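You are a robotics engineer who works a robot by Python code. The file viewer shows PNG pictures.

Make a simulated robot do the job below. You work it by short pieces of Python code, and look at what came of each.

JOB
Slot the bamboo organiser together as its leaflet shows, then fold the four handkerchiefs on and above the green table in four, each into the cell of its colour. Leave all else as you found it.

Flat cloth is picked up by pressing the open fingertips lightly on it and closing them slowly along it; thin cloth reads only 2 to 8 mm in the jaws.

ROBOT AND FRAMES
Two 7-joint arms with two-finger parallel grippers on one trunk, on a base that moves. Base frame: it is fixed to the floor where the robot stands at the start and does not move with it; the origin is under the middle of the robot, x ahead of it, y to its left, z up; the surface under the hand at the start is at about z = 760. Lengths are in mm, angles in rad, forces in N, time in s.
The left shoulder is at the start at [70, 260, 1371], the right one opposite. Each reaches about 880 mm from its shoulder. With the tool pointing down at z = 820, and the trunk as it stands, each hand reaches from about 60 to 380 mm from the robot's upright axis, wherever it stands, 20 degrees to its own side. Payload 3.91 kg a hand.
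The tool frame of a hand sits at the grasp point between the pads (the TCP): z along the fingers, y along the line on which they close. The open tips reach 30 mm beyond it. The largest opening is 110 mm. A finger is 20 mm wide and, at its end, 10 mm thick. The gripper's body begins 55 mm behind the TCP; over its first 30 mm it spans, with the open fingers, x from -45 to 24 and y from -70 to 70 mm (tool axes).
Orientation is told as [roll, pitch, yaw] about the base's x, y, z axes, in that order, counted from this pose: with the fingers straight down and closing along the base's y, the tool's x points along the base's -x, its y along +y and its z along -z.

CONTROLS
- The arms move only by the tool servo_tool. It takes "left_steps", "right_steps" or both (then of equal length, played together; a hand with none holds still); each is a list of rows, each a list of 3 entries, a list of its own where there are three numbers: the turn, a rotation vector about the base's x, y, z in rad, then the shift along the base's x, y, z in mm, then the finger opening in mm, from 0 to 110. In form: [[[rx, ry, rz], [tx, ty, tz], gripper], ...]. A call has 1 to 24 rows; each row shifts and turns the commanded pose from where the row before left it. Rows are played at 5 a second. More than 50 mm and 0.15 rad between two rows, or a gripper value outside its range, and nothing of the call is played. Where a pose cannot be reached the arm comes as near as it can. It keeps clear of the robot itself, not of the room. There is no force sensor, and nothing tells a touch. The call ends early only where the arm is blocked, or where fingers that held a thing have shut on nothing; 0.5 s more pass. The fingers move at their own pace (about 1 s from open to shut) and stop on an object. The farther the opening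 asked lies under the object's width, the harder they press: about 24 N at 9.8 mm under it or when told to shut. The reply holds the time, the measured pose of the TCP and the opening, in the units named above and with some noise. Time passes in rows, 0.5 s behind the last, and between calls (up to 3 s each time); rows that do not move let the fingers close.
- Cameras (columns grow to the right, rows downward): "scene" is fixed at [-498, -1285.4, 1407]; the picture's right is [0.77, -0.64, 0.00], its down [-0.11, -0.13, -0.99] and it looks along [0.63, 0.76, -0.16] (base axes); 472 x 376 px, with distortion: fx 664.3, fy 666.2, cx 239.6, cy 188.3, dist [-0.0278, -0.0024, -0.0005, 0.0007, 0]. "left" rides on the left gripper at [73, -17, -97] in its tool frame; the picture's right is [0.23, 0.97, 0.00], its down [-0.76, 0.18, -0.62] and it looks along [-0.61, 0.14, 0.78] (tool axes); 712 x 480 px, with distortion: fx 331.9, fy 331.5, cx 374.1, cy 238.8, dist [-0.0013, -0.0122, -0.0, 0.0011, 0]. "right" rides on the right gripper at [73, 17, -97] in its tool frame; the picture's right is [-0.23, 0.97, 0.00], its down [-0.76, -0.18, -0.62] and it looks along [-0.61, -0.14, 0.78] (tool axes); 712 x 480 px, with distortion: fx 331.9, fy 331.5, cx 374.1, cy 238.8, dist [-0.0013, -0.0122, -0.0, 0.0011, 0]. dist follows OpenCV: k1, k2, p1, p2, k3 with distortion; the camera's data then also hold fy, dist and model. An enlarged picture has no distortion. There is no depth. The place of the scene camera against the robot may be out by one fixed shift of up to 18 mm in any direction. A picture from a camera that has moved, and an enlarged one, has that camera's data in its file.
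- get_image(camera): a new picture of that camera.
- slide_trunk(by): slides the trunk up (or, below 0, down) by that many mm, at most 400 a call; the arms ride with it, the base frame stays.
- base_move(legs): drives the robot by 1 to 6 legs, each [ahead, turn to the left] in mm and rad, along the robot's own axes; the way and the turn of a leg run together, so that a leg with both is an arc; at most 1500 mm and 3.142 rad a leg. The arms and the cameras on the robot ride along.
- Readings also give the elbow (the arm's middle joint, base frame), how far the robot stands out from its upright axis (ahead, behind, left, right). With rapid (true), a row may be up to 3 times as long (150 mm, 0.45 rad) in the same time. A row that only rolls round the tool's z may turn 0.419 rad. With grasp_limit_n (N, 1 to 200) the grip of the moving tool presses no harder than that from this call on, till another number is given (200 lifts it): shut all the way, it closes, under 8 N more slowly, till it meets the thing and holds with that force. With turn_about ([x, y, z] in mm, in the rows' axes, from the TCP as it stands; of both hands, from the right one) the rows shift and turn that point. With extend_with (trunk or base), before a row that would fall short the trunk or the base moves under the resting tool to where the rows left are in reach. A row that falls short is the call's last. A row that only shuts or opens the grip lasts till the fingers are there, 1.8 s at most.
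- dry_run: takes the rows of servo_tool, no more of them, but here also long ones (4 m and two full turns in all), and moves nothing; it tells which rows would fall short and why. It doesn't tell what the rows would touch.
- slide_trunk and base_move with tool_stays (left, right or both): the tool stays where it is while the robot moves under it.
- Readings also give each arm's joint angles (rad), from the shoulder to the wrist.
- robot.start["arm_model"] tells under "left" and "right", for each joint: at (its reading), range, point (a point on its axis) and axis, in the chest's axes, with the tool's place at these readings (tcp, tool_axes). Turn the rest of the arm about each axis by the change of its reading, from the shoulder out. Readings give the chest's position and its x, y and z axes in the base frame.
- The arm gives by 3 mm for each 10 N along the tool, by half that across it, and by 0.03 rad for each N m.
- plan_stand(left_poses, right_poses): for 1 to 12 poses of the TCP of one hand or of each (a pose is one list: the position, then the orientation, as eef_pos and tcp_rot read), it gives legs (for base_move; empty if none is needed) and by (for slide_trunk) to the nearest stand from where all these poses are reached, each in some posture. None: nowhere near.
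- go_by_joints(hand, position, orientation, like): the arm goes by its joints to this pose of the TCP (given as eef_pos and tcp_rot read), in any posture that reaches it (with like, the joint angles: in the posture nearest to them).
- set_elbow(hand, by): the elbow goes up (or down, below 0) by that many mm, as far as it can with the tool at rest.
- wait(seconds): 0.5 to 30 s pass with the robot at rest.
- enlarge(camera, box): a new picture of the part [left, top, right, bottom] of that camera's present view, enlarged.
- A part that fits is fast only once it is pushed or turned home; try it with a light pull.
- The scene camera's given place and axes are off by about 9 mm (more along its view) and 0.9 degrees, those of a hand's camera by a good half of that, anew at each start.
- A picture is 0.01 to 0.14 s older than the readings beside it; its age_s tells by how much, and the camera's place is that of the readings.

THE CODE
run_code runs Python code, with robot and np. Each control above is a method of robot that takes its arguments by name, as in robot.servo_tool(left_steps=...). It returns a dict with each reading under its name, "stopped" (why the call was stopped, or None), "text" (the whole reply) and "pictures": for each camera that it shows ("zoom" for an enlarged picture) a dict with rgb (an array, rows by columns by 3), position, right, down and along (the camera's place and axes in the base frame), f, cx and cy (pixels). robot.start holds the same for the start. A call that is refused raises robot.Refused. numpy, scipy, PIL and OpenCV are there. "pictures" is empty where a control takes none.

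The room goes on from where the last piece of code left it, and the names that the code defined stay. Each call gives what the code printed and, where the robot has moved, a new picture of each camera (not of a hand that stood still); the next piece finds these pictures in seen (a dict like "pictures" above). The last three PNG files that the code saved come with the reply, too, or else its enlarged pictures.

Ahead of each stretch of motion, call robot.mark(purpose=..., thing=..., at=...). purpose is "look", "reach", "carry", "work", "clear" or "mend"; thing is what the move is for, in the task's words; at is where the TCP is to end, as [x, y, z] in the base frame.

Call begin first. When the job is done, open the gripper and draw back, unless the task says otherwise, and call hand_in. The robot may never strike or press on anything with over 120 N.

Request:
begin()

```text
The code runs in /workdir/runs/start0.
t: 0.0
left_eef_pos: [374.1, 99.0, 1444.3]
left_tcp_rot: [0.0, 0.0, 0.0]
left_width: 110.0
left_joint angles: [2.845, 0.211, -2.145, 1.957, -0.798, 1.054, -2.902]
left_elbow: [196.0, 314.0, 1725.0]
right_eef_pos: [476.5, -342.0, 1469.0]
right_tcp_rot: [0.0, 0.0, 0.0]
right_width: 110.0
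right_joint angles: [2.745, 0.417, -2.513, 1.531, -1.461, 1.009, 2.213]
right_elbow: [229.0, -397.0, 1688.0]
trunk travel left (down, up): [-881.0, 59.0]
robot x, y, heading: [-0.4, 1.3, -0.003]
stands out: [530.0, 280.0, 390.0, 480.0]
chest position: [0.2, -0.1, 1371.2]
chest axes: [[1.0, 0.0, -0.0001], [0.0, 1.0, 0.0001], [0.0001, -0.0001, 1.0]]
at 0 s; pictures: scene, right, left
```

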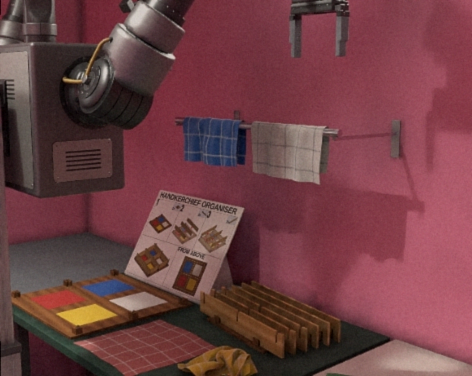

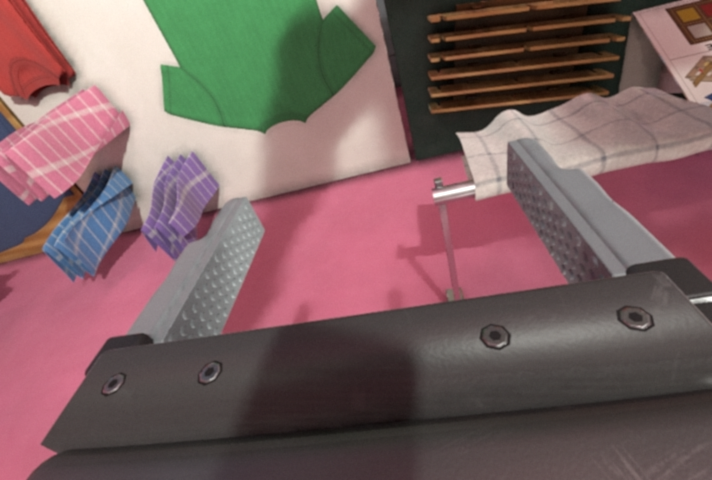

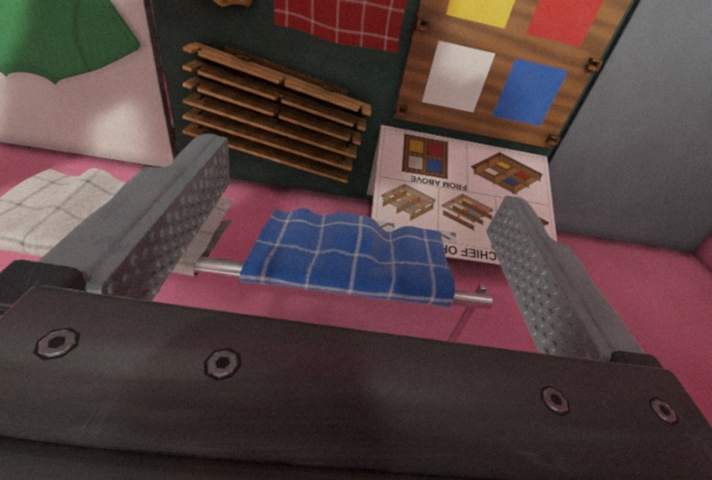

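```python
import numpy as np, cv2
from PIL import Image
print(robot.start.keys())
for k,v in robot.start['pictures'].items():
    print(k,{a:(b if a!='rgb' else b.shape) for a,b in v.items()})
print(robot.start['arm_model'])
r=robot.enlarge(camera='scene',box=[120,180,250,310])
Image.fromarray(r['pictures']['zoom']['rgb']).save('a.png')
print(r['pictures']['zoom']['rgb'].shape)
r=robot.enlarge(camera='scene',box=[185,260,355,376])
Image.fromarray(r['pictures']['zoom']['rgb']).save('b.png')
r=robot.enlarge(camera='scene',box=[0,250,200,376])
Image.fromarray(r['pictures']['zoom']['rgb']).save('c.png')
```

```text
dict_keys(['stopped', 'text', 't', 'left_eef_pos', 'left_tcp_rot', 'left_width', 'left_joint angles', 'left_elbow', 'right_eef_pos', 'right_tcp_rot', 'right_width', 'right_joint angles', 'right_elbow', 'trunk travel left (down, up)', 'robot x, y, heading', 'stands out', 'chest position', 'chest axes', 'pictures', 'arm_model'])
scene {'position': array([ -498. , -1285.4,  1407. ]), 'right': array([ 0.767 , -0.6416,  0.    ]), 'down': array([-0.1055, -0.1262, -0.9864]), 'along': array([ 0.6329,  0.7566, -0.1645]), 'f': 664.3, 'cx': 239.6, 'cy': 188.3, 'fy': 666.2, 'dist': array([-0.0278, -0.0024, -0.0005,  0.0007,  0.    ]), 'model': 'radial', 'age_s': 0.024, 'rgb': (376, 472, 3)}
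right {'position': array([ 403.7, -325.9, 1566.4]), 'right': array([ 0.2277,  0.9737, -0.0012]), 'down': array([ 0.7606, -0.1771,  0.6247]), 'along': array([ 0.6079, -0.1432, -0.781 ]), 'f': 331.9, 'cx': 374.1, 'cy': 238.8, 'fy': 331.5, 'dist': array([-0.0013, -0.0122, -0.    ,  0.0011,  0.    ]), 'model': 'radial', 'age_s': 0.051, 'rgb': (480, 712, 3)}
left {'position': array([ 301. ,   82. , 1541.6]), 'right': array([-0.2273,  0.9738, -0.0025]), 'down': array([0.7607, 0.1792, 0.6239]), 'along': array([ 0.608 ,  0.14  , -0.7816]), 'f': 331.9, 'cx': 374.1, 'cy': 238.8, 'fy': 331.5, 'dist': array([-0.0013, -0.0122, -0.    ,  0.0011,  0.    ]), 'model': 'radial', 'age_s': 0.043, 'rgb': (480, 712, 3)}
{'left': {'at': [2.84489, 0.21049, -2.14449, 1.95721, -0.79814, 1.054, -2.90231], 'range': [[-1.15192, 2.96706], [-0.40143, 2.56563], [-2.56563, 2.56563], [0.03491, 2.51327], [-1.46608, 1.46608], [-2.00713, 2.00713], [-3.00197, 3.00197]], 'point': [[69.8, 187.9, 0.1], [69.8, 260.3, 0.1], [102.3, 284.0, 106.2], [195.7, 313.9, 354.2], [308.2, 115.5, 301.4], [373.7, 99.5, 263.1], [373.7, 99.4, 208.1]], 'axis': [[0.0, -1.0, 0.0001], [-0.9563, 0.0, 0.2923], [-0.2859, -0.209, -0.9352], [0.7701, 0.5307, -0.354], [-0.4797, 0.1159, -0.8698], [0.2364, 0.9717, -0.0009], [-0.0005, 0.0011, 1.0]], 'slides': [False, False, False, False, False, False, False], 'tcp': [373.8, 99.3, 73.1], 'tool_axes': [[-1.0, -0.0006, -0.0005], [-0.0006, 1.0, -0.0011], [0.0005, -0.0011, -1.0]]}, 'right': {'at': [2.7461, 0.41696, -2.51415, 1.53048, -1.46014, 1.0095, 2.21273], 'range': [[-1.15192, 2.96706], [-0.40143, 2.56563], [-2.56563, 2.56563], [0.03491, 2.51327], [-1.46608, 1.46608], [-2.00713, 2.00713], [-3.00197, 3.00197]], 'point': [[69.8, -187.6, 0.1], [69.8, -260.0, 0.1], [109.8, -306.0, 95.9], [229.1,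 -396.6, 316.6], [436.7, -289.1, 329.3], [476.0, -341.7, 288.1], [476.1, -341.7, 233.1]], 'axis': [[0.0, -1.0, 0.0001], [0.9229, 0.0, -0.3851], [0.3521, -0.4049, 0.8439], [-0.4156, 0.7402, 0.5286], [0.3181, -0.4262, 0.8469], [0.801, 0.5986, 0.0004], [0.0007, -0.0003, -1.0]], 'slides': [False, False, False, False, False, False, False], 'tcp': [476.2, -341.7, 98.1], 'tool_axes': [[-1.0, 0.0002, -0.0007], [0.0002, 1.0, -0.0003], [0.0007, -0.0003, -1.0]]}}
(376, 472, 3)
at 0 s; pictures: a.png, b.png, c.png
```

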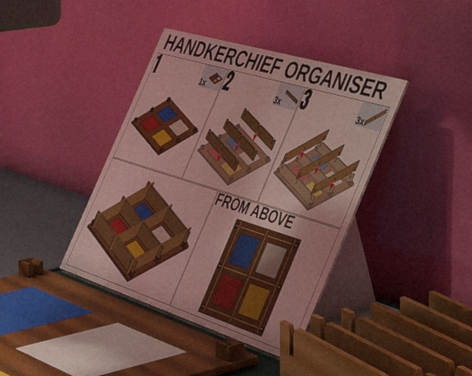

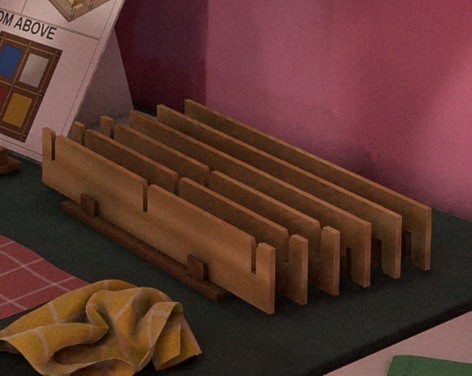

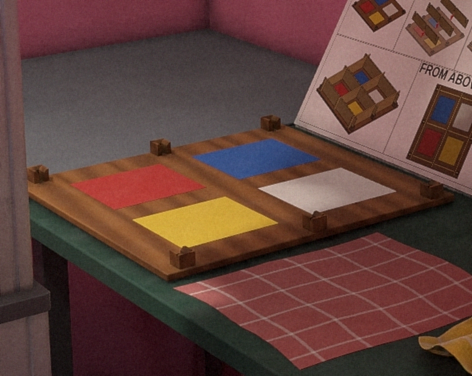

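```python
def Z(cam,box,name,scale=2):
    r=robot.enlarge(camera=cam,box=box)
    p=r['pictures']['zoom']
    im=Image.fromarray(p['rgb']); 
    im=im.resize((int(im.width*scale),int(im.height*scale)),Image.LANCZOS); im.save(name)
    return p
z1=Z('scene',[150,190,240,255],'a.png')
z2=Z('scene',[130,232,215,305],'b.png')
z3=Z('left',[360,110,570,270],'c.png',1.5)
print({a:b for a,b in z3.items() if a!='rgb'})
```

```text
{'position': array([ 301. ,   82. , 1541.6]), 'right': array([-0.2273,  0.9738, -0.0025]), 'down': array([0.7607, 0.1792, 0.6239]), 'along': array([ 0.608 ,  0.14  , -0.7816]), 'f': 994.6, 'cx': 83.1, 'cy': 387.3, 'age_s': 0.043}
at 0 s; pictures: a.png, b.png, c.png
```

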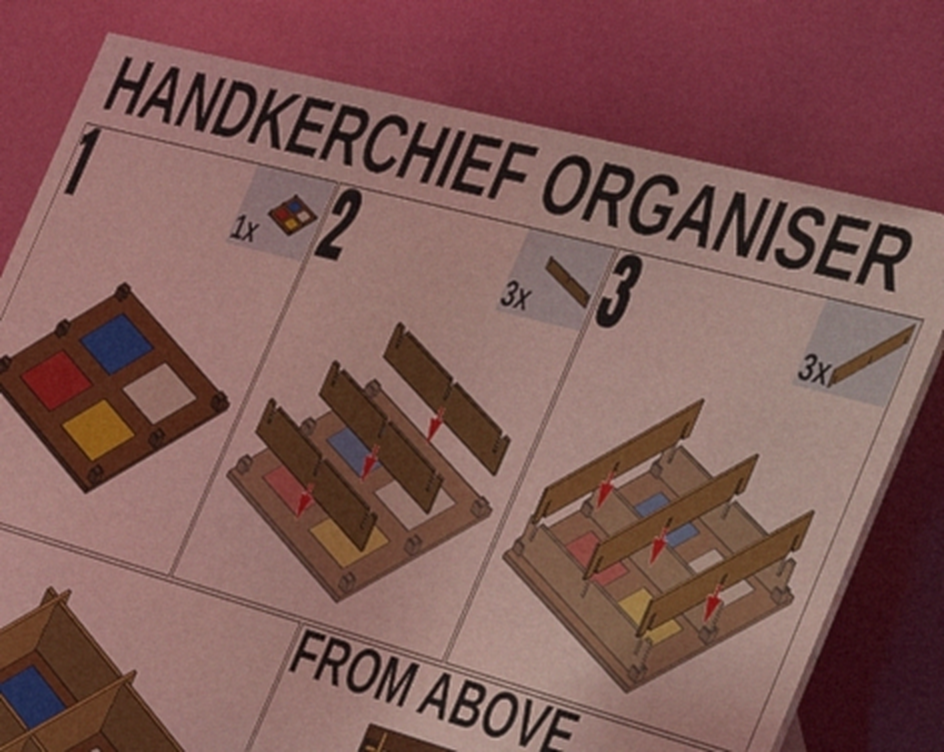

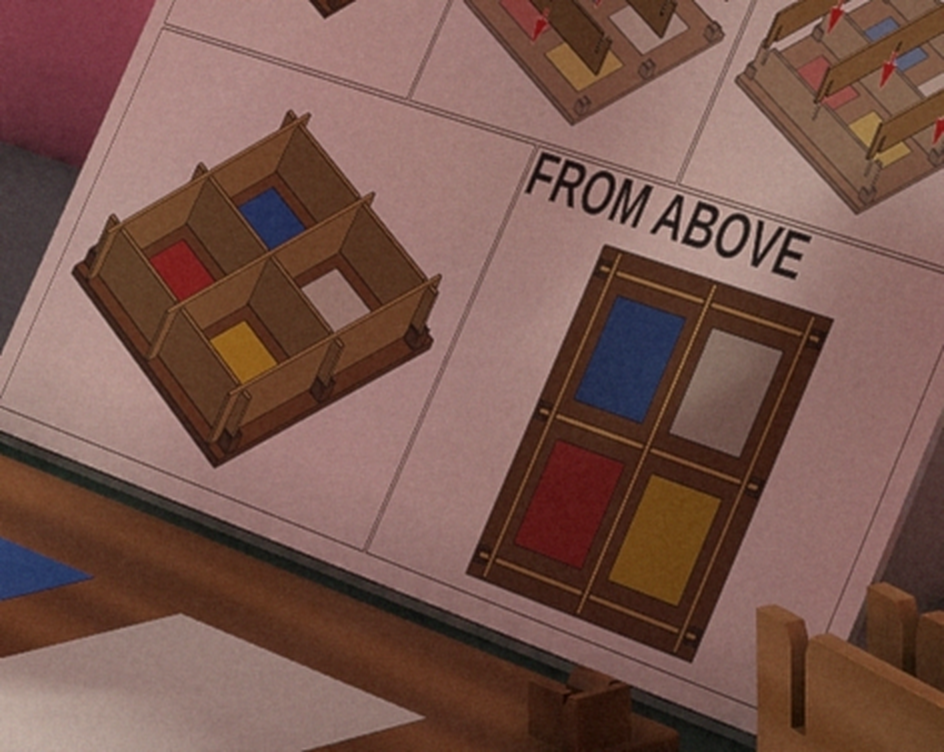

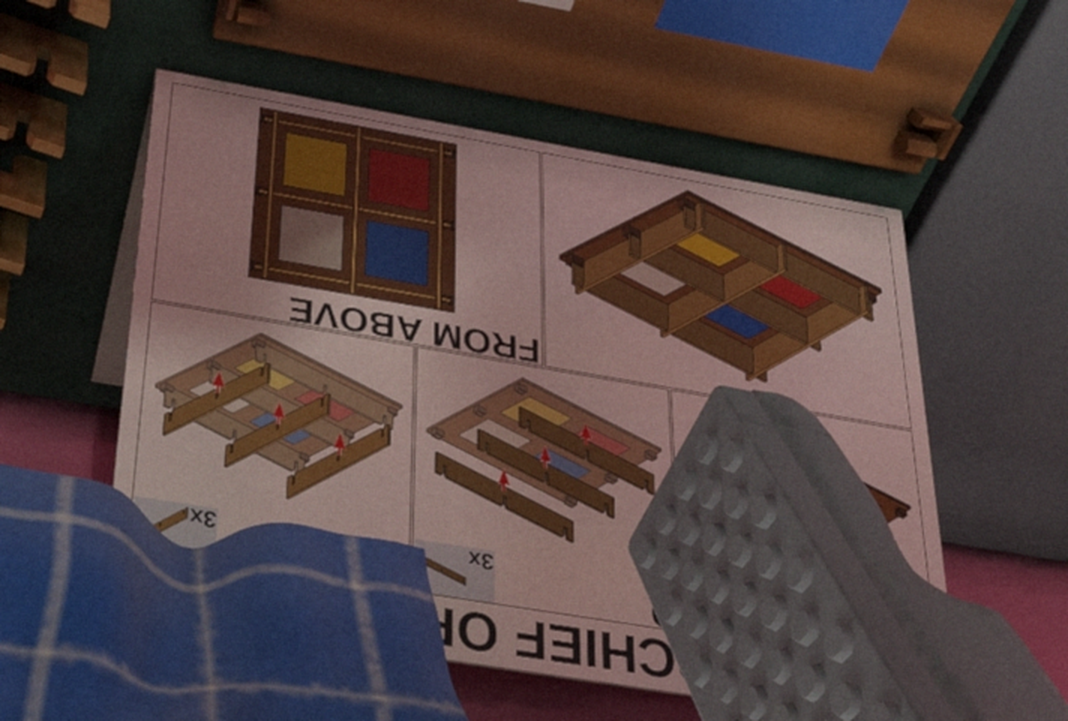

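```python
z4=Z('left',[160,0,400,190],'a.png',1.5)
z5=Z('left',[380,0,660,170],'b.png',1.5)
z6=Z('right',[400,0,712,200],'c.png',1.5)
```

```text
at 0 s; pictures: a.png, b.png, c.png
```

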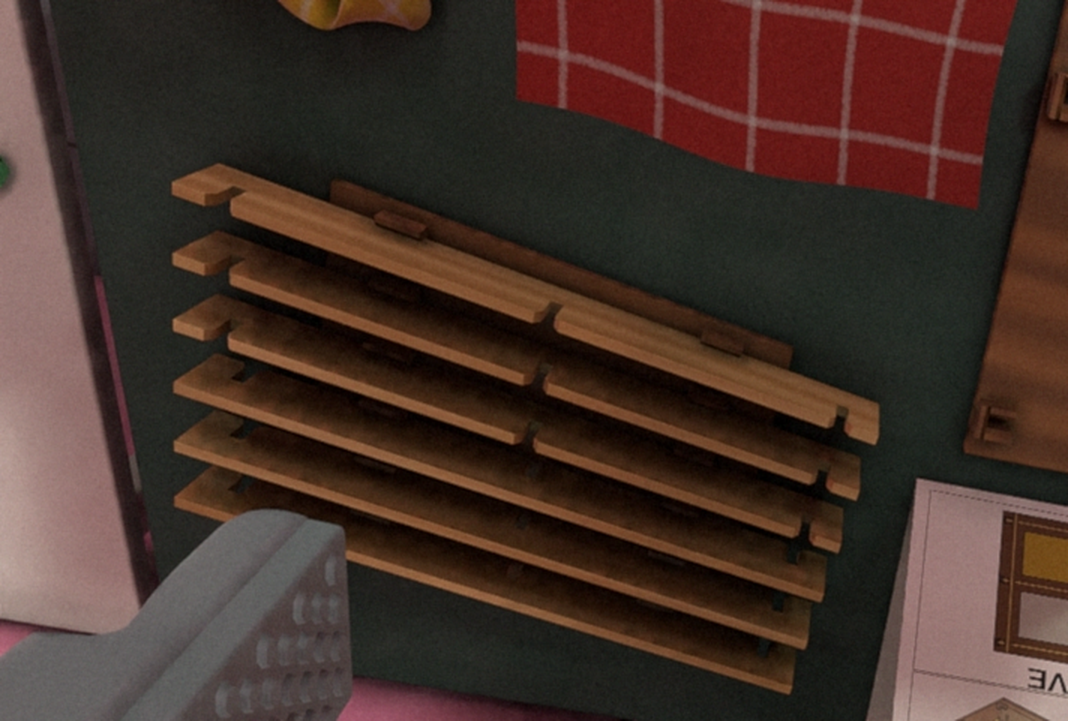

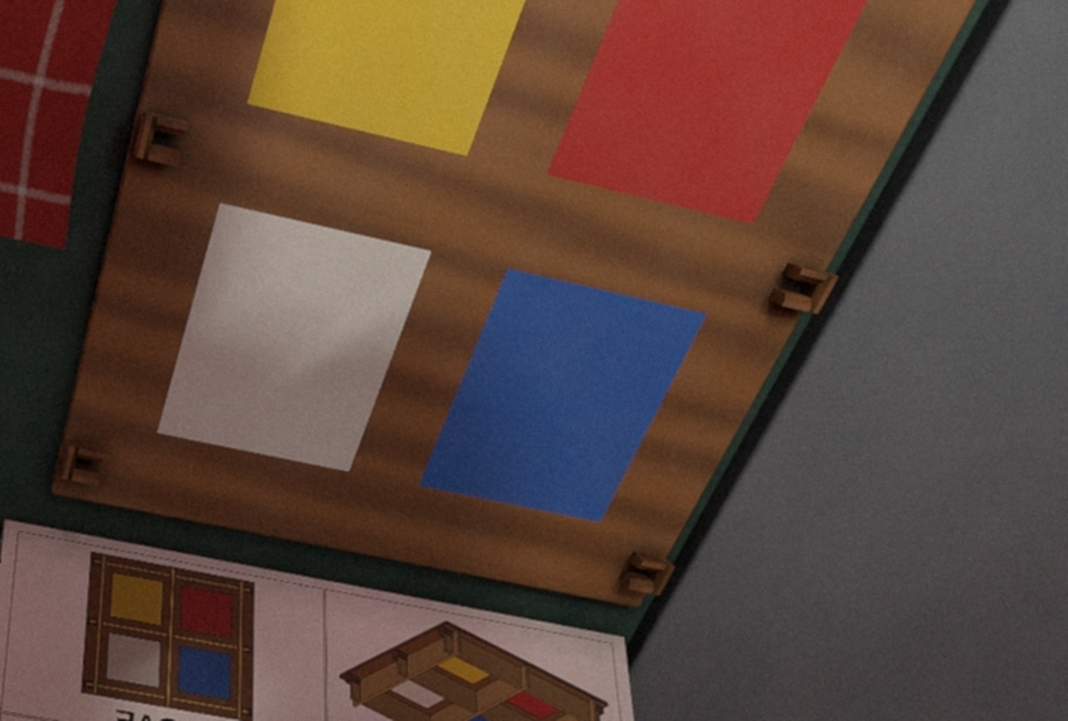

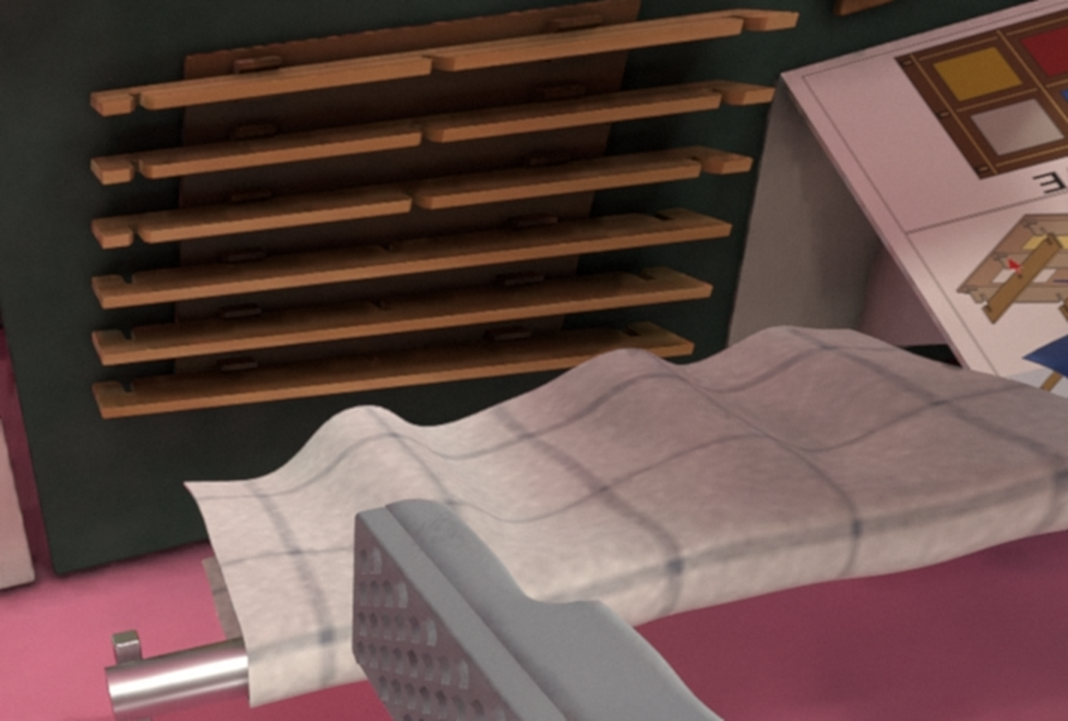

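```python
from scipy.spatial.transform import Rotation as Rot
from scipy.optimize import least_squares
def Kof(p): return np.array([[p['f'],0,p['cx']],[0,p.get('fy',p['f']),p['cy']],[0,0,1.]])
def Rof(p):
    R=np.array([p['right'],p['down'],p['along']],float)
    U,_,Vt=np.linalg.svd(R); return U@Vt
def ray(p,u,v):
    d=p.get('dist',None)
    if d is not None:
        xy=cv2.undistortPoints(np.array([[[u,v]]],float),Kof(p),np.array(d,float))[0,0]
    else: xy=np.array([(u-p['cx'])/p['f'],(v-p['cy'])/p.get('fy',p['f'])])
    w=Rof(p).T@np.array([xy[0],xy[1],1]); return np.array(p['position'],float),w/np.linalg.norm(w)
def onz(p,u,v,z):
    o,w=ray(p,u,v); return o+w*(z-o[2])/w[2]
def onpl(p,u,v,ax,val):
    o,w=ray(p,u,v); return o+w*(val-o[ax])/w[ax]
def proj(p,P):
    P=np.asarray(P,float); sh=P.shape[:-1]
    c=(P.reshape(-1,3)-np.array(p['position']))@Rof(p).T
    x=c[:,0]/c[:,2]; y=c[:,1]/c[:,2]
    d=p.get('dist',None)
    if d is not None:
        r2=np.minimum(x*x+y*y,3.0); k=1+d[0]*r2+d[1]*r2*r2
        x,y=x*k+2*d[2]*x*y+d[3]*(r2+2*x*x), y*k+d[2]*(r2+2*y*y)+2*d[3]*x*y
    uv=np.stack([p['f']*x+p['cx'],p.get('fy',p['f'])*y+p['cy']],-1)
    uv[c[:,2]<=0]=-1e4
    return uv.reshape(sh+(2,))
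def tri(*obs):
    A=np.zeros((3,3));b=np.zeros(3);rs=[]
    for p,u,v in obs:
        o,w=ray(p,u,v);M=np.eye(3)-np.outer(w,w);A+=M;b+=M@o;rs.append((o,M))
    P=np.linalg.solve(A,b); return P,[round(float(np.linalg.norm(M@(P-o))),1) for o,M in rs]
np.set_printoptions(precision=1,suppress=True,linewidth=160)
S0=robot.start['pictures']
def ortho(p,z,xr,yr,s=2,name=None,grid=50,gain=1.0):
    # image: up = +x, left = +y
    xs=np.arange(xr[1],xr[0],-1/s); ys=np.arange(yr[1],yr[0],-1/s)
    X,Y=np.meshgrid(xs,ys,indexing='ij')
    uv=proj(p,np.stack([X,Y,np.full_like(X,z)],-1)).astype(np.float32)
    im=cv2.remap(p['rgb'],uv[...,0],uv[...,1],cv2.INTER_CUBIC)
    im=np.clip(im*float(gain),0,255).astype(np.uint8)
    if grid:
        ov=im.copy()
        for x in range(int(np.ceil(xr[0]/grid))*grid,int(xr[1])+1,grid):
            r=int(round((xr[1]-x)*s)); cv2.line(ov,(0,r),(im.shape[1],r),(0,255,255),1); cv2.putText(im,str(x),(2,r-2),0,0.4,(255,255,0),1);cv2.putText(ov,str(x),(2,r-2),0,0.4,(255,255,0),1)
        for y in range(int(np.ceil(yr[0]/grid))*grid,int(yr[1])+1,grid):
            c=int(round((yr[1]-y)*s)); cv2.line(ov,(c,0),(c,im.shape[0]),(0,255,255),1); cv2.putText(im,str(y),(c+2,12),0,0.4,(255,255,0),1);cv2.putText(ov,str(y),(c+2,12),0,0.4,(255,255,0),1)
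        im=cv2.addWeighted(im,0.7,ov,0.3,0)
    if name: Image.fromarray(im).save(name)
    return im
def sc(p,k):
    q=dict(p); q['f']=p['f']*k; q['cx']=(p['cx']+.5)*k-.5; q['cy']=(p['cy']+.5)*k-.5
    if 'fy' in p: q['fy']=p['fy']*k
    q['rgb']=cv2.resize(p['rgb'],None,fx=k,fy=k,interpolation=cv2.INTER_CUBIC)
    return q
L4=sc(z4,1.5);L5=sc(z5,1.5);R6=sc(z6,1.5)
sb=robot.enlarge(camera='scene',box=[185,260,355,376])['pictures']['zoom']
scn=robot.enlarge(camera='scene',box=[0,250,200,376])['pictures']['zoom']
print('slat1 -y top',tri((L4,173,192),(R6,92,104),(sb,273,248)), tri((L4,173,192),(R6,92,104)))
print('slat1 +y top',tri((L4,877,441),(R6,797,24),(sb,44,127)), tri((L4,877,441),(R6,797,24)))
print('slat6 -y top',tri((L4,176,503),(R6,102,413),(sb,430,208)), tri((L4,176,503),(R6,102,413)))
print('slat6 +y top',tri((L4,791,690),(R6,693,351),(sb,186,99)), tri((L4,791,690),(R6,693,351)))
for n,a,b in [('w1',(220,204),(320,218)),('w2',(431,251),(258,189)),('w3',(350,471),(339,167)),('w4',(158,433),(397,191)),('b1',(509,269),(249,179)),('b2',(705,314),(194,157)),('b3',(602,521),(272,139)),('b4',(421,485),(319,158)),('y',(248,104),(278,224))]:
    print(n,tri((L5,)+a,(scn,)+b))
ortho(S0['left'],765,(150,900),(-500,650),0.9,'a.png')
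ortho(S0['scene'],760,(100,900),(-600,650),0.9,'b.png',gain=1.5)
ortho(S0['right'],760,(150,900),(-900,300),0.9,'c.png')
```

```text
slat1 -y top (array([ 491.3, -248.2,  832.5]), [2.2, 4.1, 6.0]) (array([ 488.2, -245.4,  836.1]), [0.0, 0.0])
slat1 +y top (array([536.2, 125. , 832.6]), [7.1, 4.4, 5.3]) (array([533.9, 126.4, 833.4]), [5.2, 5.2])
slat6 -y top (array([ 661.4, -266. ,  830.6]), [3.3, 5.9, 6.9]) (array([ 654.8, -261.6,  840.1]), [1.5, 1.5])
slat6 +y top (array([704.1, 105.4, 831.2]), [6.7, 3.6, 6.0]) (array([701.5, 107.2, 831.1]), [4.4, 4.4])
w1 (array([381.7, 223.9, 776.5]), [10.2, 10.2])
w2 (array([372.3, 343.5, 782.6]), [5.9, 5.9])
w3 (array([490.4, 348.7, 783.3]), [5.5, 5.5])
w4 (array([497.2, 229.9, 781.2]), [6.5, 6.5])
b1 (array([375.5, 384.4, 784.6]), [12.0, 12.0])
b2 (array([366.8, 503. , 785.3]), [7.0, 7.0])
b3 (array([484.2, 510.3, 783.4]), [7.0, 7.0])
b4 (array([487.9, 393. , 784.8]), [5.5, 5.5])
y (array([332.3, 224.1, 781.3]), [5.5, 5.5])
at 0 s; pictures: a.png, b.png, c.png
```

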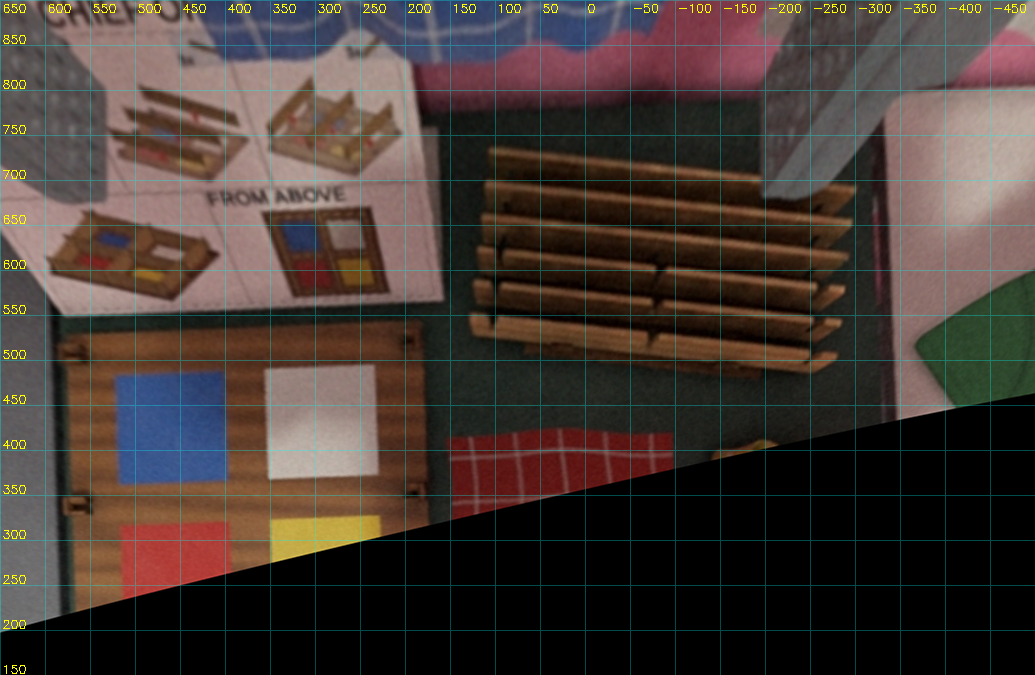

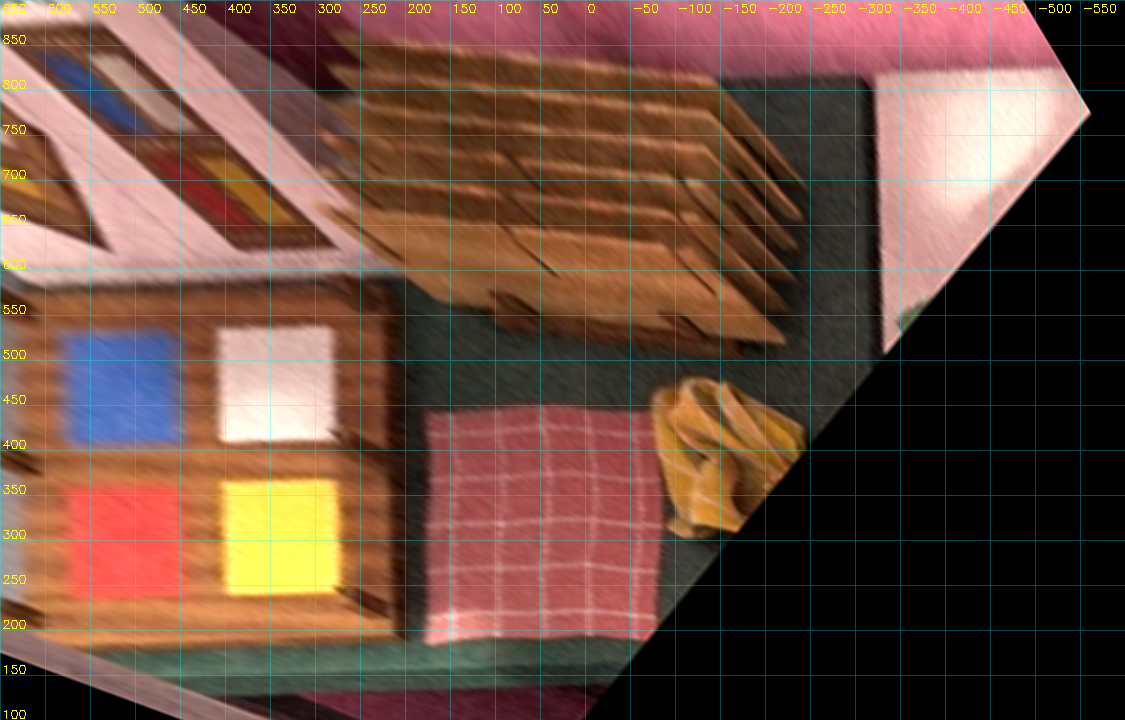

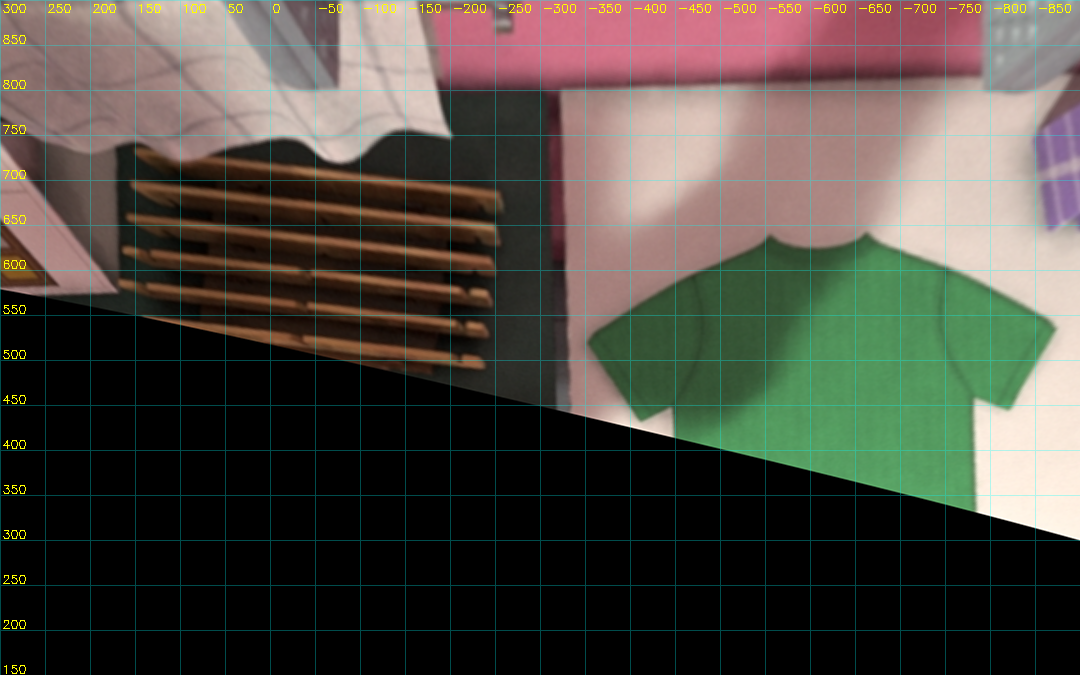

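```python
za=Z('scene',[165,95,415,200],'a.png',2.4); SA=sc(za,2.4)
zb=Z('left',[160,180,520,350],'b.png',1.6); LB=sc(zb,1.6)
zc=Z('right',[420,70,712,320],'c.png',1.6); RC=sc(zc,1.6)
print(SA['rgb'].shape,LB['rgb'].shape,RC['rgb'].shape)
```

```text
(902, 1133, 3) (770, 1139, 3) (770, 1139, 3)
at 0 s; pictures: a.png, b.png, c.png
```

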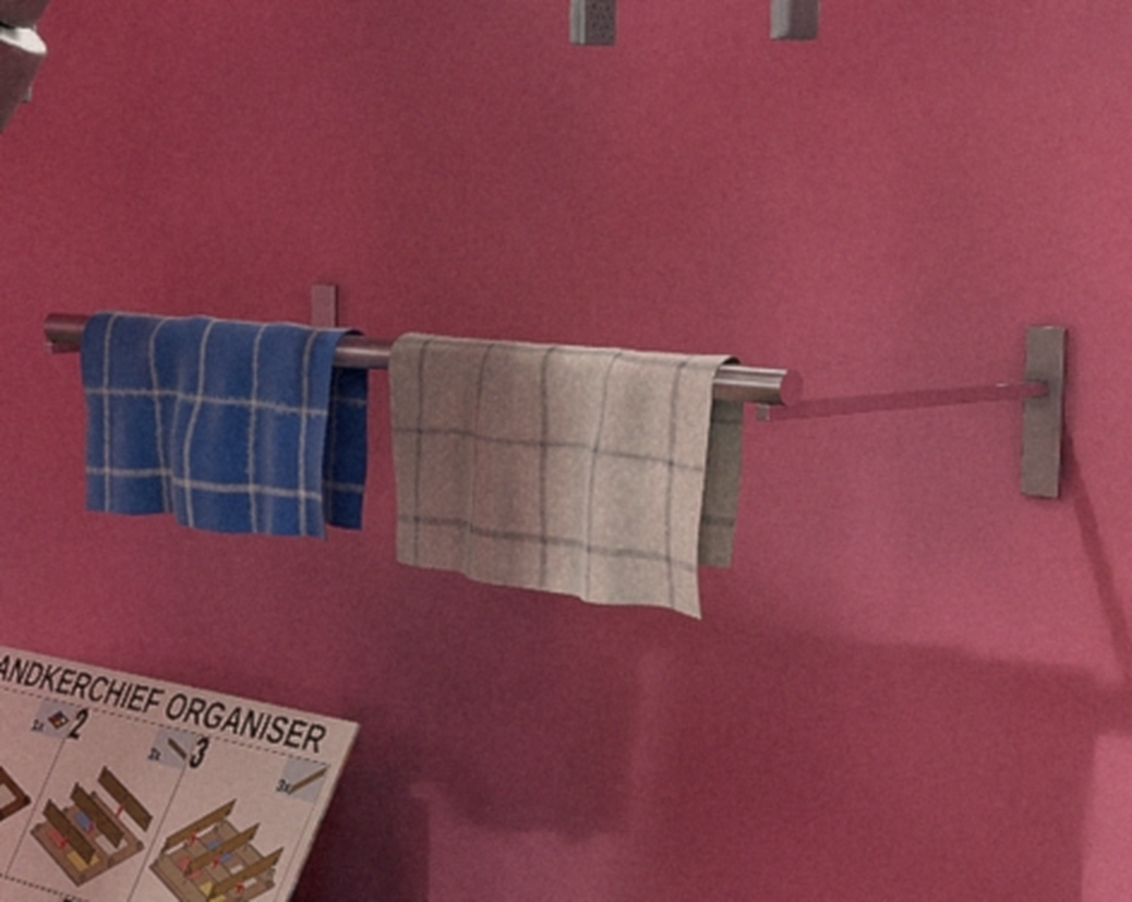

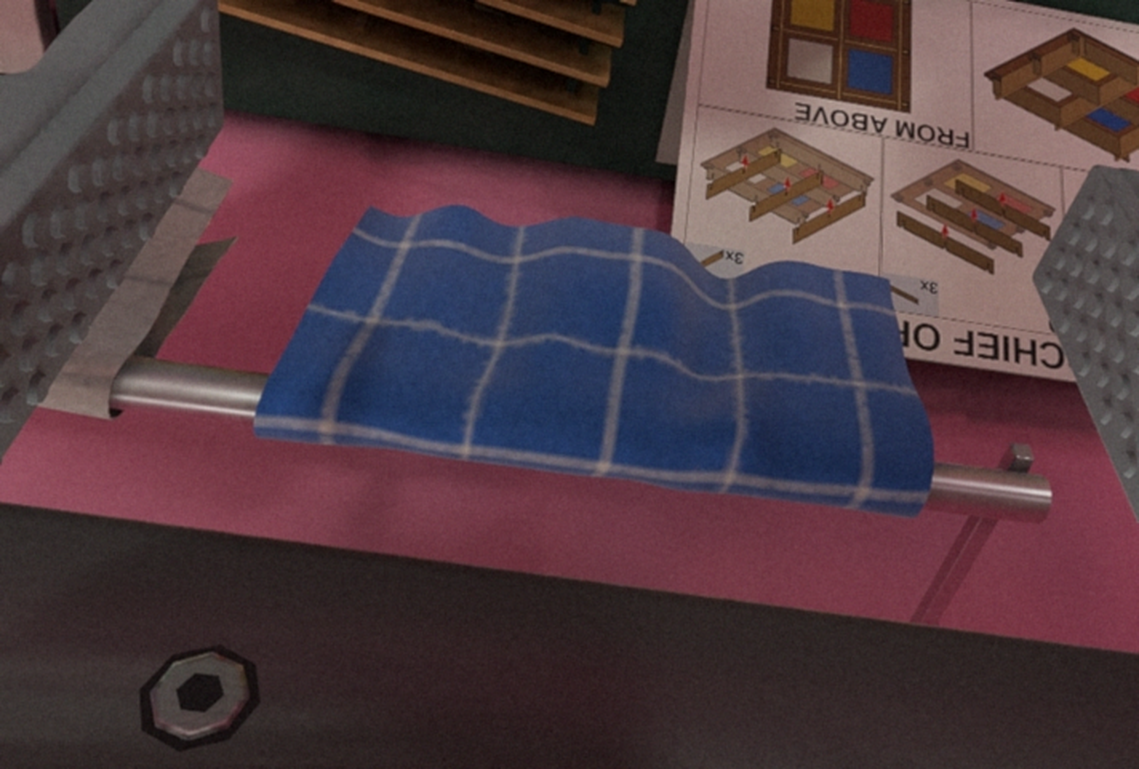

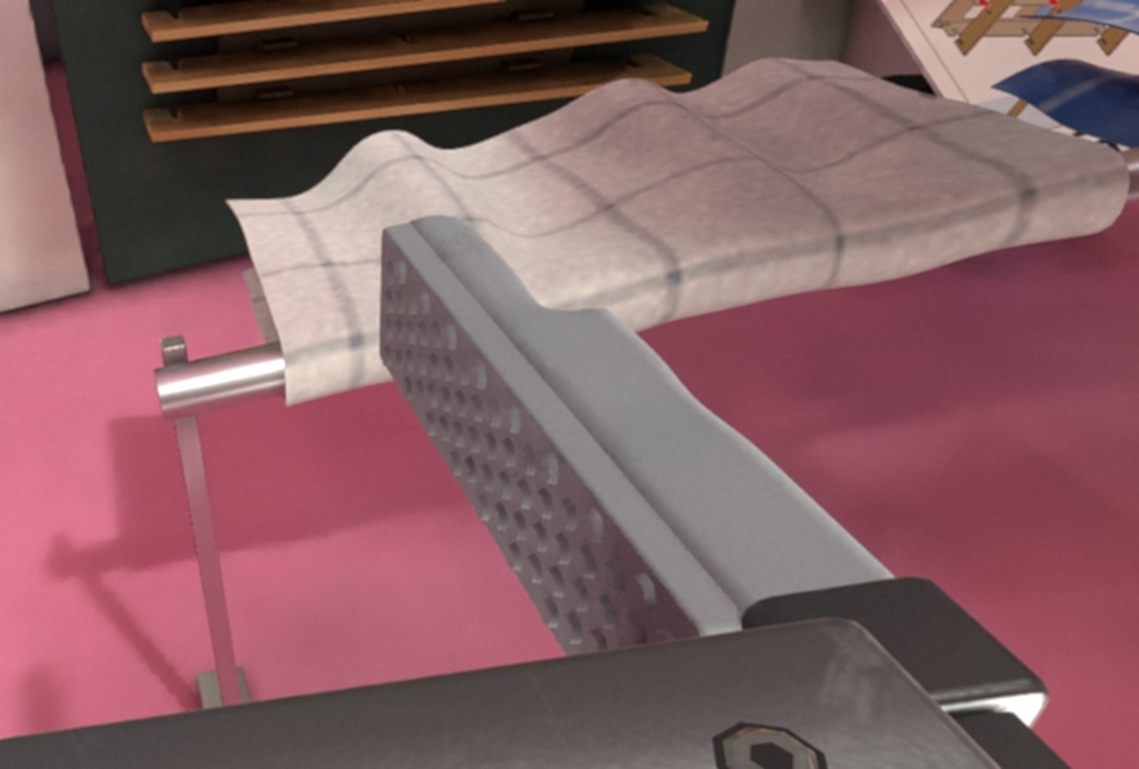

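```python
print('rail -y end',tri((SA,790,386),(RC,160,393)))
print('rail +y end',tri((SA,50,330),(LB,1050,495)))
print('white front -y corner',tri((SA,701,617),(RC,227,200)))
print('white back -y corner',tri((SA,730,567),(RC,244,271)))
print('white front +y corner',tri((SA,398,563),(LB,234,181)))
print('blue front -y corner',tri((SA,323,537),(LB,367,208)),tri((SA,323,537),(LB,367,208),(RC,994,87)))
print('blue front +y corner',tri((SA,87,511),(LB,889,279)))
print('wall bracket',tri((SA,1040,388),(RC,230,700)))
print('leaflet top right',tri((SA,358,722),(LB,672,343)))
print('leaflet bottom',onz(S0['left'],381,125,760),onz(S0['left'],548,155,760))
r=robot.enlarge(camera='scene',box=[0,0,200,376]); Image.fromarray(r['pictures']['zoom']['rgb']).resize((944,752)).save('a.png')
for uv in [(124,188),(35,197),(5,185),(33,43),(121,47)]:
    print(uv,onpl(S0['scene'],*uv,1,-150),onpl(S0['scene'],*uv,1,-100))
```

```text
rail -y end (array([ 589.8, -312.9, 1285.6]), [7.0, 7.0])
rail +y end (array([ 567.8,  280.6, 1283.8]), [7.5, 7.5])
white front -y corner (array([ 578.4, -268.4, 1170.2]), [6.7, 6.7])
white back -y corner (array([ 599.6, -267.6, 1192.9]), [6.7, 6.7])
white front +y corner (array([ 573.8,  -49.3, 1172. ]), [4.8, 4.8])
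blue front -y corner (array([ 567.5,    7.5, 1181.5]), [4.5, 4.5]) (array([ 577.2,    9.1, 1180.6]), [3.8, 11.3, 11.9])
blue front +y corner (array([ 559.7,  231.6, 1175.6]), [7.3, 7.3])
wall bracket (array([ 782.3, -305.2, 1267. ]), [16.9, 16.9])
leaflet top right (array([ 737.1,  175.5, 1029.9]), [3.2, 3.2])
leaflet bottom [569.5 159.3 760. ] [547.3 584.6 760. ]
(124, 188) [ 154.8 -150.  1192.5] [ 183.5 -100.  1183. ]
(35, 197) [ -28.1 -150.  1195.6] [  -7.4 -100.  1186.3]
(5, 185) [ -81.4 -150.  1222.9] [ -63.  -100.  1214.8]
(33, 43) [ -18.  -150.  1466.4] [   3.2 -100.  1469. ]
(121, 47) [ 156.8 -150.  1464.1] [ 185.6 -100.  1466.6]
at 0 s; pictures: a.png
```

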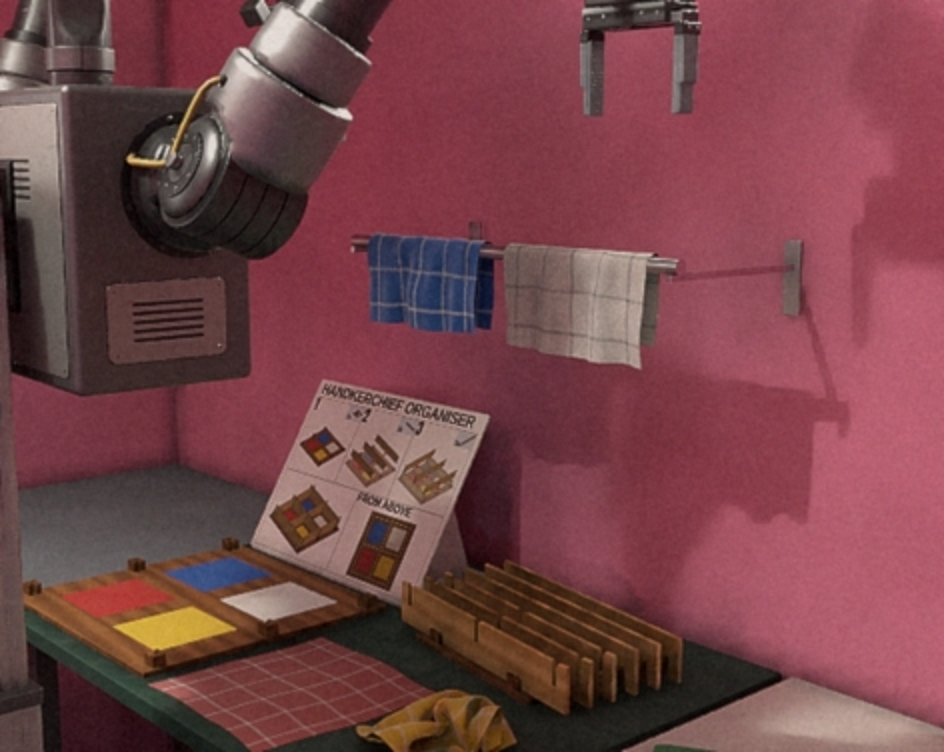

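```python
AM=robot.start['arm_model']
R0=np.diag([-1.,1,-1])
def rpy2R(r): return Rot.from_euler('xyz',r).as_matrix()@R0
def R2rpy(R): return Rot.from_matrix(R@R0.T).as_euler('xyz')
def rod(a,t):
    K=np.array([[0,-a[2],a[1]],[a[2],0,-a[0]],[-a[1],a[0],0]]); return np.eye(3)+np.sin(t)*K+(1-np.cos(t))*K@K
_AM={h:dict(at=np.array(AM[h]['at']),P=np.array(AM[h]['point']),A=np.array([np.array(a)/np.linalg.norm(a) for a in AM[h]['axis']]),tcp=np.array(AM[h]['tcp']),T=np.array(AM[h]['tool_axes']).T,rg=np.array(AM[h]['range'])) for h in AM}
def fk(h,q,cz):
    m=_AM[h]; R=np.eye(3); t=np.array([0,0,cz],float); pts=[];axs=[]
    for i in range(7):
        pts.append(R@m['P'][i]+t); axs.append(R@m['A'][i])
        Ri=rod(m['A'][i],q[i]-m['at'][i]); t=t+R@(m['P'][i]-Ri@m['P'][i]); R=R@Ri
    return R@m['tcp']+t,R@m['T'],np.array(pts),np.array(axs)
def ik(h,p,R,cz,q0,it=80):
    q=np.array(q0,float); rg=_AM[h]['rg']
    for k in range(it):
        pp,RR,pts,axs=fk(h,q,cz)
        e=np.r_[(p-pp)/200,Rot.from_matrix(R@RR.T).as_rotvec()]
        if np.linalg.norm(e)<1e-3: return q,True
        J=np.r_[np.cross(axs,pp-pts).T/200,axs.T]
        w=np.ones(7)
        for _ in range(3):
            Jw=J*w; dq=w*(Jw.T@np.linalg.solve(Jw@Jw.T+1e-3*np.eye(6),e))
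            bad=((q+dq<rg[:,0])&(q<=rg[:,0]+1e-6))|((q+dq>rg[:,1])&(q>=rg[:,1]-1e-6))
            if not (bad&(w>0)).any(): break
            w[bad]=0
        n=np.abs(dq).max(); 
        if n>0.4: dq*=0.4/n
        q=np.clip(q+dq,rg[:,0],rg[:,1])
    return q,False
rng=np.random.default_rng(0)
def ikall(h,p,R,cz,n=25):
    rg=_AM[h]['rg']; out=[]
    for i in range(n):
        q,ok=ik(h,np.array(p,float),R,cz,rng.uniform(rg[:,0],rg[:,1]),40)
        if ok: out.append((float(np.minimum(q-rg[:,0],rg[:,1]-q).min()),q,fk(h,q,cz)[2][3]))
    return sorted(out,key=lambda a:-a[0])
def Rz(a): return rod(np.array([0,0,1.]),a)
def Ry(a): return rod(np.array([0,1.,0]),a)
def Rx(a): return rod(np.array([1.,0,0]),a)
def TR(yaw,pitch=0,roll=0): return Rz(yaw)@Ry(pitch)@Rx(roll)@R0
np.set_printoptions(precision=2)
# yaw=-90deg: camera on +y side; pitch<0: wrist leans to camera side
for cz in (1371,1270,1170,1100):
  for pit in (0,-0.4):
    print('cz',cz,'pitch',pit)
    for nm,p,yaw in [('s1',(513,-60,825),-1.69),('s6',(686,-50,825),-1.69),('far',(515,375,825),-1.54),('near',(185,375,825),-1.54),('xl',(330,540,825),0.03),('xr',(330,210,825),0.03)]:
        s=ikall('left',p,TR(yaw,pit),cz,14)
        print('  ',nm,len(s),(round(s[0][0],2),s[0][1],s[0][2].round()) if s else '')
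```

```text
cz 1371 pitch 0
   s1 1 (0.0, array([ 0.51, -0.4 , -0.52,  0.81,  0.4 , -1.43, -1.44]), array([ 260.,   98., 1085.]))
   s6 0 
   far 9 (0.52, array([ 1.22,  0.64, -2.05,  1.23, -0.84, -0.05,  0.67]), array([ 366.,  464., 1249.]))
   near 8 (0.39, array([ 0.37,  1.17, -1.47,  2.12, -0.73, -0.83,  0.57]), array([ 137.,  596., 1207.]))
   xl 10 (0.28, array([ 0.06,  0.1 ,  0.73,  1.61,  0.26, -1.73, -0.96]), array([114., 320., 999.]))
   xr 5 (0.27, array([-0.19,  0.06, -0.23,  1.94,  0.09, -1.74,  0.18]), array([ 27., 276., 994.]))
cz 1371 pitch -0.4
   s1 6 (0.33, array([ 1.03, -0.07, -1.71,  0.82, -0.86, -0.02,  0.69]), array([ 390.,  204., 1175.]))
   s6 0 
   far 8 (0.37, array([ 1.23,  0.72, -2.2 ,  1.14, -0.45,  0.4 ,  0.63]), array([ 346.,  492., 1252.]))
   near 7 (0.53, array([ 0.39,  1.3 , -1.61,  1.98, -0.32, -0.24,  0.26]), array([ 118.,  617., 1250.]))
   xl 4 (0.26, array([ 0.39, -0.14,  1.59,  1.7 , -0.5 , -1.54, -1.06]), array([ 213.,  238., 1020.]))
   xr 8 (0.49, array([-0.29,  0.27, -0.59,  2.02,  0.65, -1.26,  0.02]), array([ -10.,  345., 1010.]))
cz 1270 pitch 0
   s1 7 (0.15, array([ 1.32, -0.25, -1.89,  0.93, -1.23, -0.05,  1.1 ]), array([ 415.,  137., 1172.]))
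   s6 0 
   far 8 (0.16, array([ 1.49, -0.24,  2.14,  1.52,  0.98, -0.05,  1.88]), array([ 441.,  196., 1224.]))
   near 6 (0.06, array([-0.58,  0.4 , -0.06,  2.45,  0.9 , -1.95, -2.13]), array([-97., 405., 961.]))
   xl 6 (0.34, array([ 0.61,  1.38, -1.12,  1.82, -1.12, -0.27,  1.94]), array([ 139.,  626., 1195.]))
   xr 2 (0.01, array([ 1.6 ,  0.28, -2.55,  2.21, -0.7 , -0.49, -3.  ]), array([ 439.,  347., 1255.]))
cz 1270 pitch -0.4
   s1 1 (0.32, array([ 1.47, -0.06, -2.25,  1.3 , -0.5 ,  0.18,  1.35]), array([ 442.,  214., 1214.]))
   s6 0 
   far 4 (0.31, array([ 1.02,  0.9 , -1.32,  1.33, -1.16,  0.1 ,  0.37]), array([ 295.,  538., 1141.]))
   near 8 (0.23, array([-0.59,  1.42, -0.31,  2.28, -0.69, -0.29,  0.39]), array([  57.,  633., 1198.]))
   xl 7 (0.52, array([-0.55,  1.53, -0.3 ,  1.99, -0.36, -0.43,  1.7 ]), array([  81.,  638., 1233.]))
   xr 5 (0.17, array([ 0.12,  0.69, -1.1 ,  2.34,  0.47, -1.62,  0.77]), array([121., 479., 964.]))
cz 1170 pitch 0
   s1 2 (0.16, array([ 1.54, -0.21, -1.86,  1.18, -1.3 ,  0.08,  1.28]), array([ 434.,  154., 1151.]))
   s6 0 
   far 5 (0.2, array([ 1.58,  0.83, -1.88,  1.67, -1.27, -0.03,  0.86]), array([ 346.,  521., 1162.]))
   near 0 
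   xl 4 (0.4, array([-0.75,  1.78,  0.25,  2.03, -1.04, -0.08,  2.14]), array([ 150.,  629., 1212.]))
   xr 0 
cz 1170 pitch -0.4
   s1 3 (0.46, array([ 1.54,  0.06, -1.9 ,  1.45, -0.86,  0.11,  1.3 ]), array([ 449.,  253., 1147.]))
   s6 1 (0.05, array([ 1.21, -0.35,  0.25,  0.2 , -0.19, -1.35, -1.27]), array([ 415.,  136., 1071.]))
   far 8 (0.06, array([ 1.1 ,  0.96, -1.13,  1.51, -1.41,  0.09,  0.51]), array([ 289.,  555., 1074.]))
   near 0 
   xl 6 (0.33, array([ 1.34,  1.73, -1.82,  2.18, -0.75, -0.38,  1.87]), array([  37.,  638., 1170.]))
   xr 0 
cz 1100 pitch 0
   s1 5 (0.19, array([ 1.78, -0.21, -1.98,  1.32, -1.18,  0.31,  1.43]), array([ 428.,  153., 1163.]))
   s6 0 
   far 7 (0.29, array([ 1.96,  0.77, -2.28,  1.78, -1.1 ,  0.18,  0.99]), array([ 344.,  507., 1190.]))
   near 0 
   xl 10 (0.35, array([-0.33,  1.86, -0.03,  2.11, -1.12,  0.06,  2.2 ]), array([ 134.,  623., 1193.]))
   xr 0 
cz 1100 pitch -0.4
   s1 5 (0.48, array([ 1.62,  0.09, -1.77,  1.52, -0.99,  0.16,  1.36]), array([ 449.,  263., 1114.]))
   s6 2 (0.01, array([ 1.5 , -0.39, -2.56,  0.12, -0.66,  1.21,  1.13]), array([ 410.,  100., 1049.]))
   far 7 (0.48, array([ 1.82,  1.  , -2.08,  1.68, -0.98,  0.4 ,  0.77]), array([ 295.,  563., 1142.]))
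   near 0 
   xl 9 (0.24, array([ 1.29,  1.79, -1.49,  2.28, -1.03, -0.26,  2.02]), array([  19.,  636., 1117.]))
   xr 0
at 0 s; pictures: none, as the robot has not moved
```

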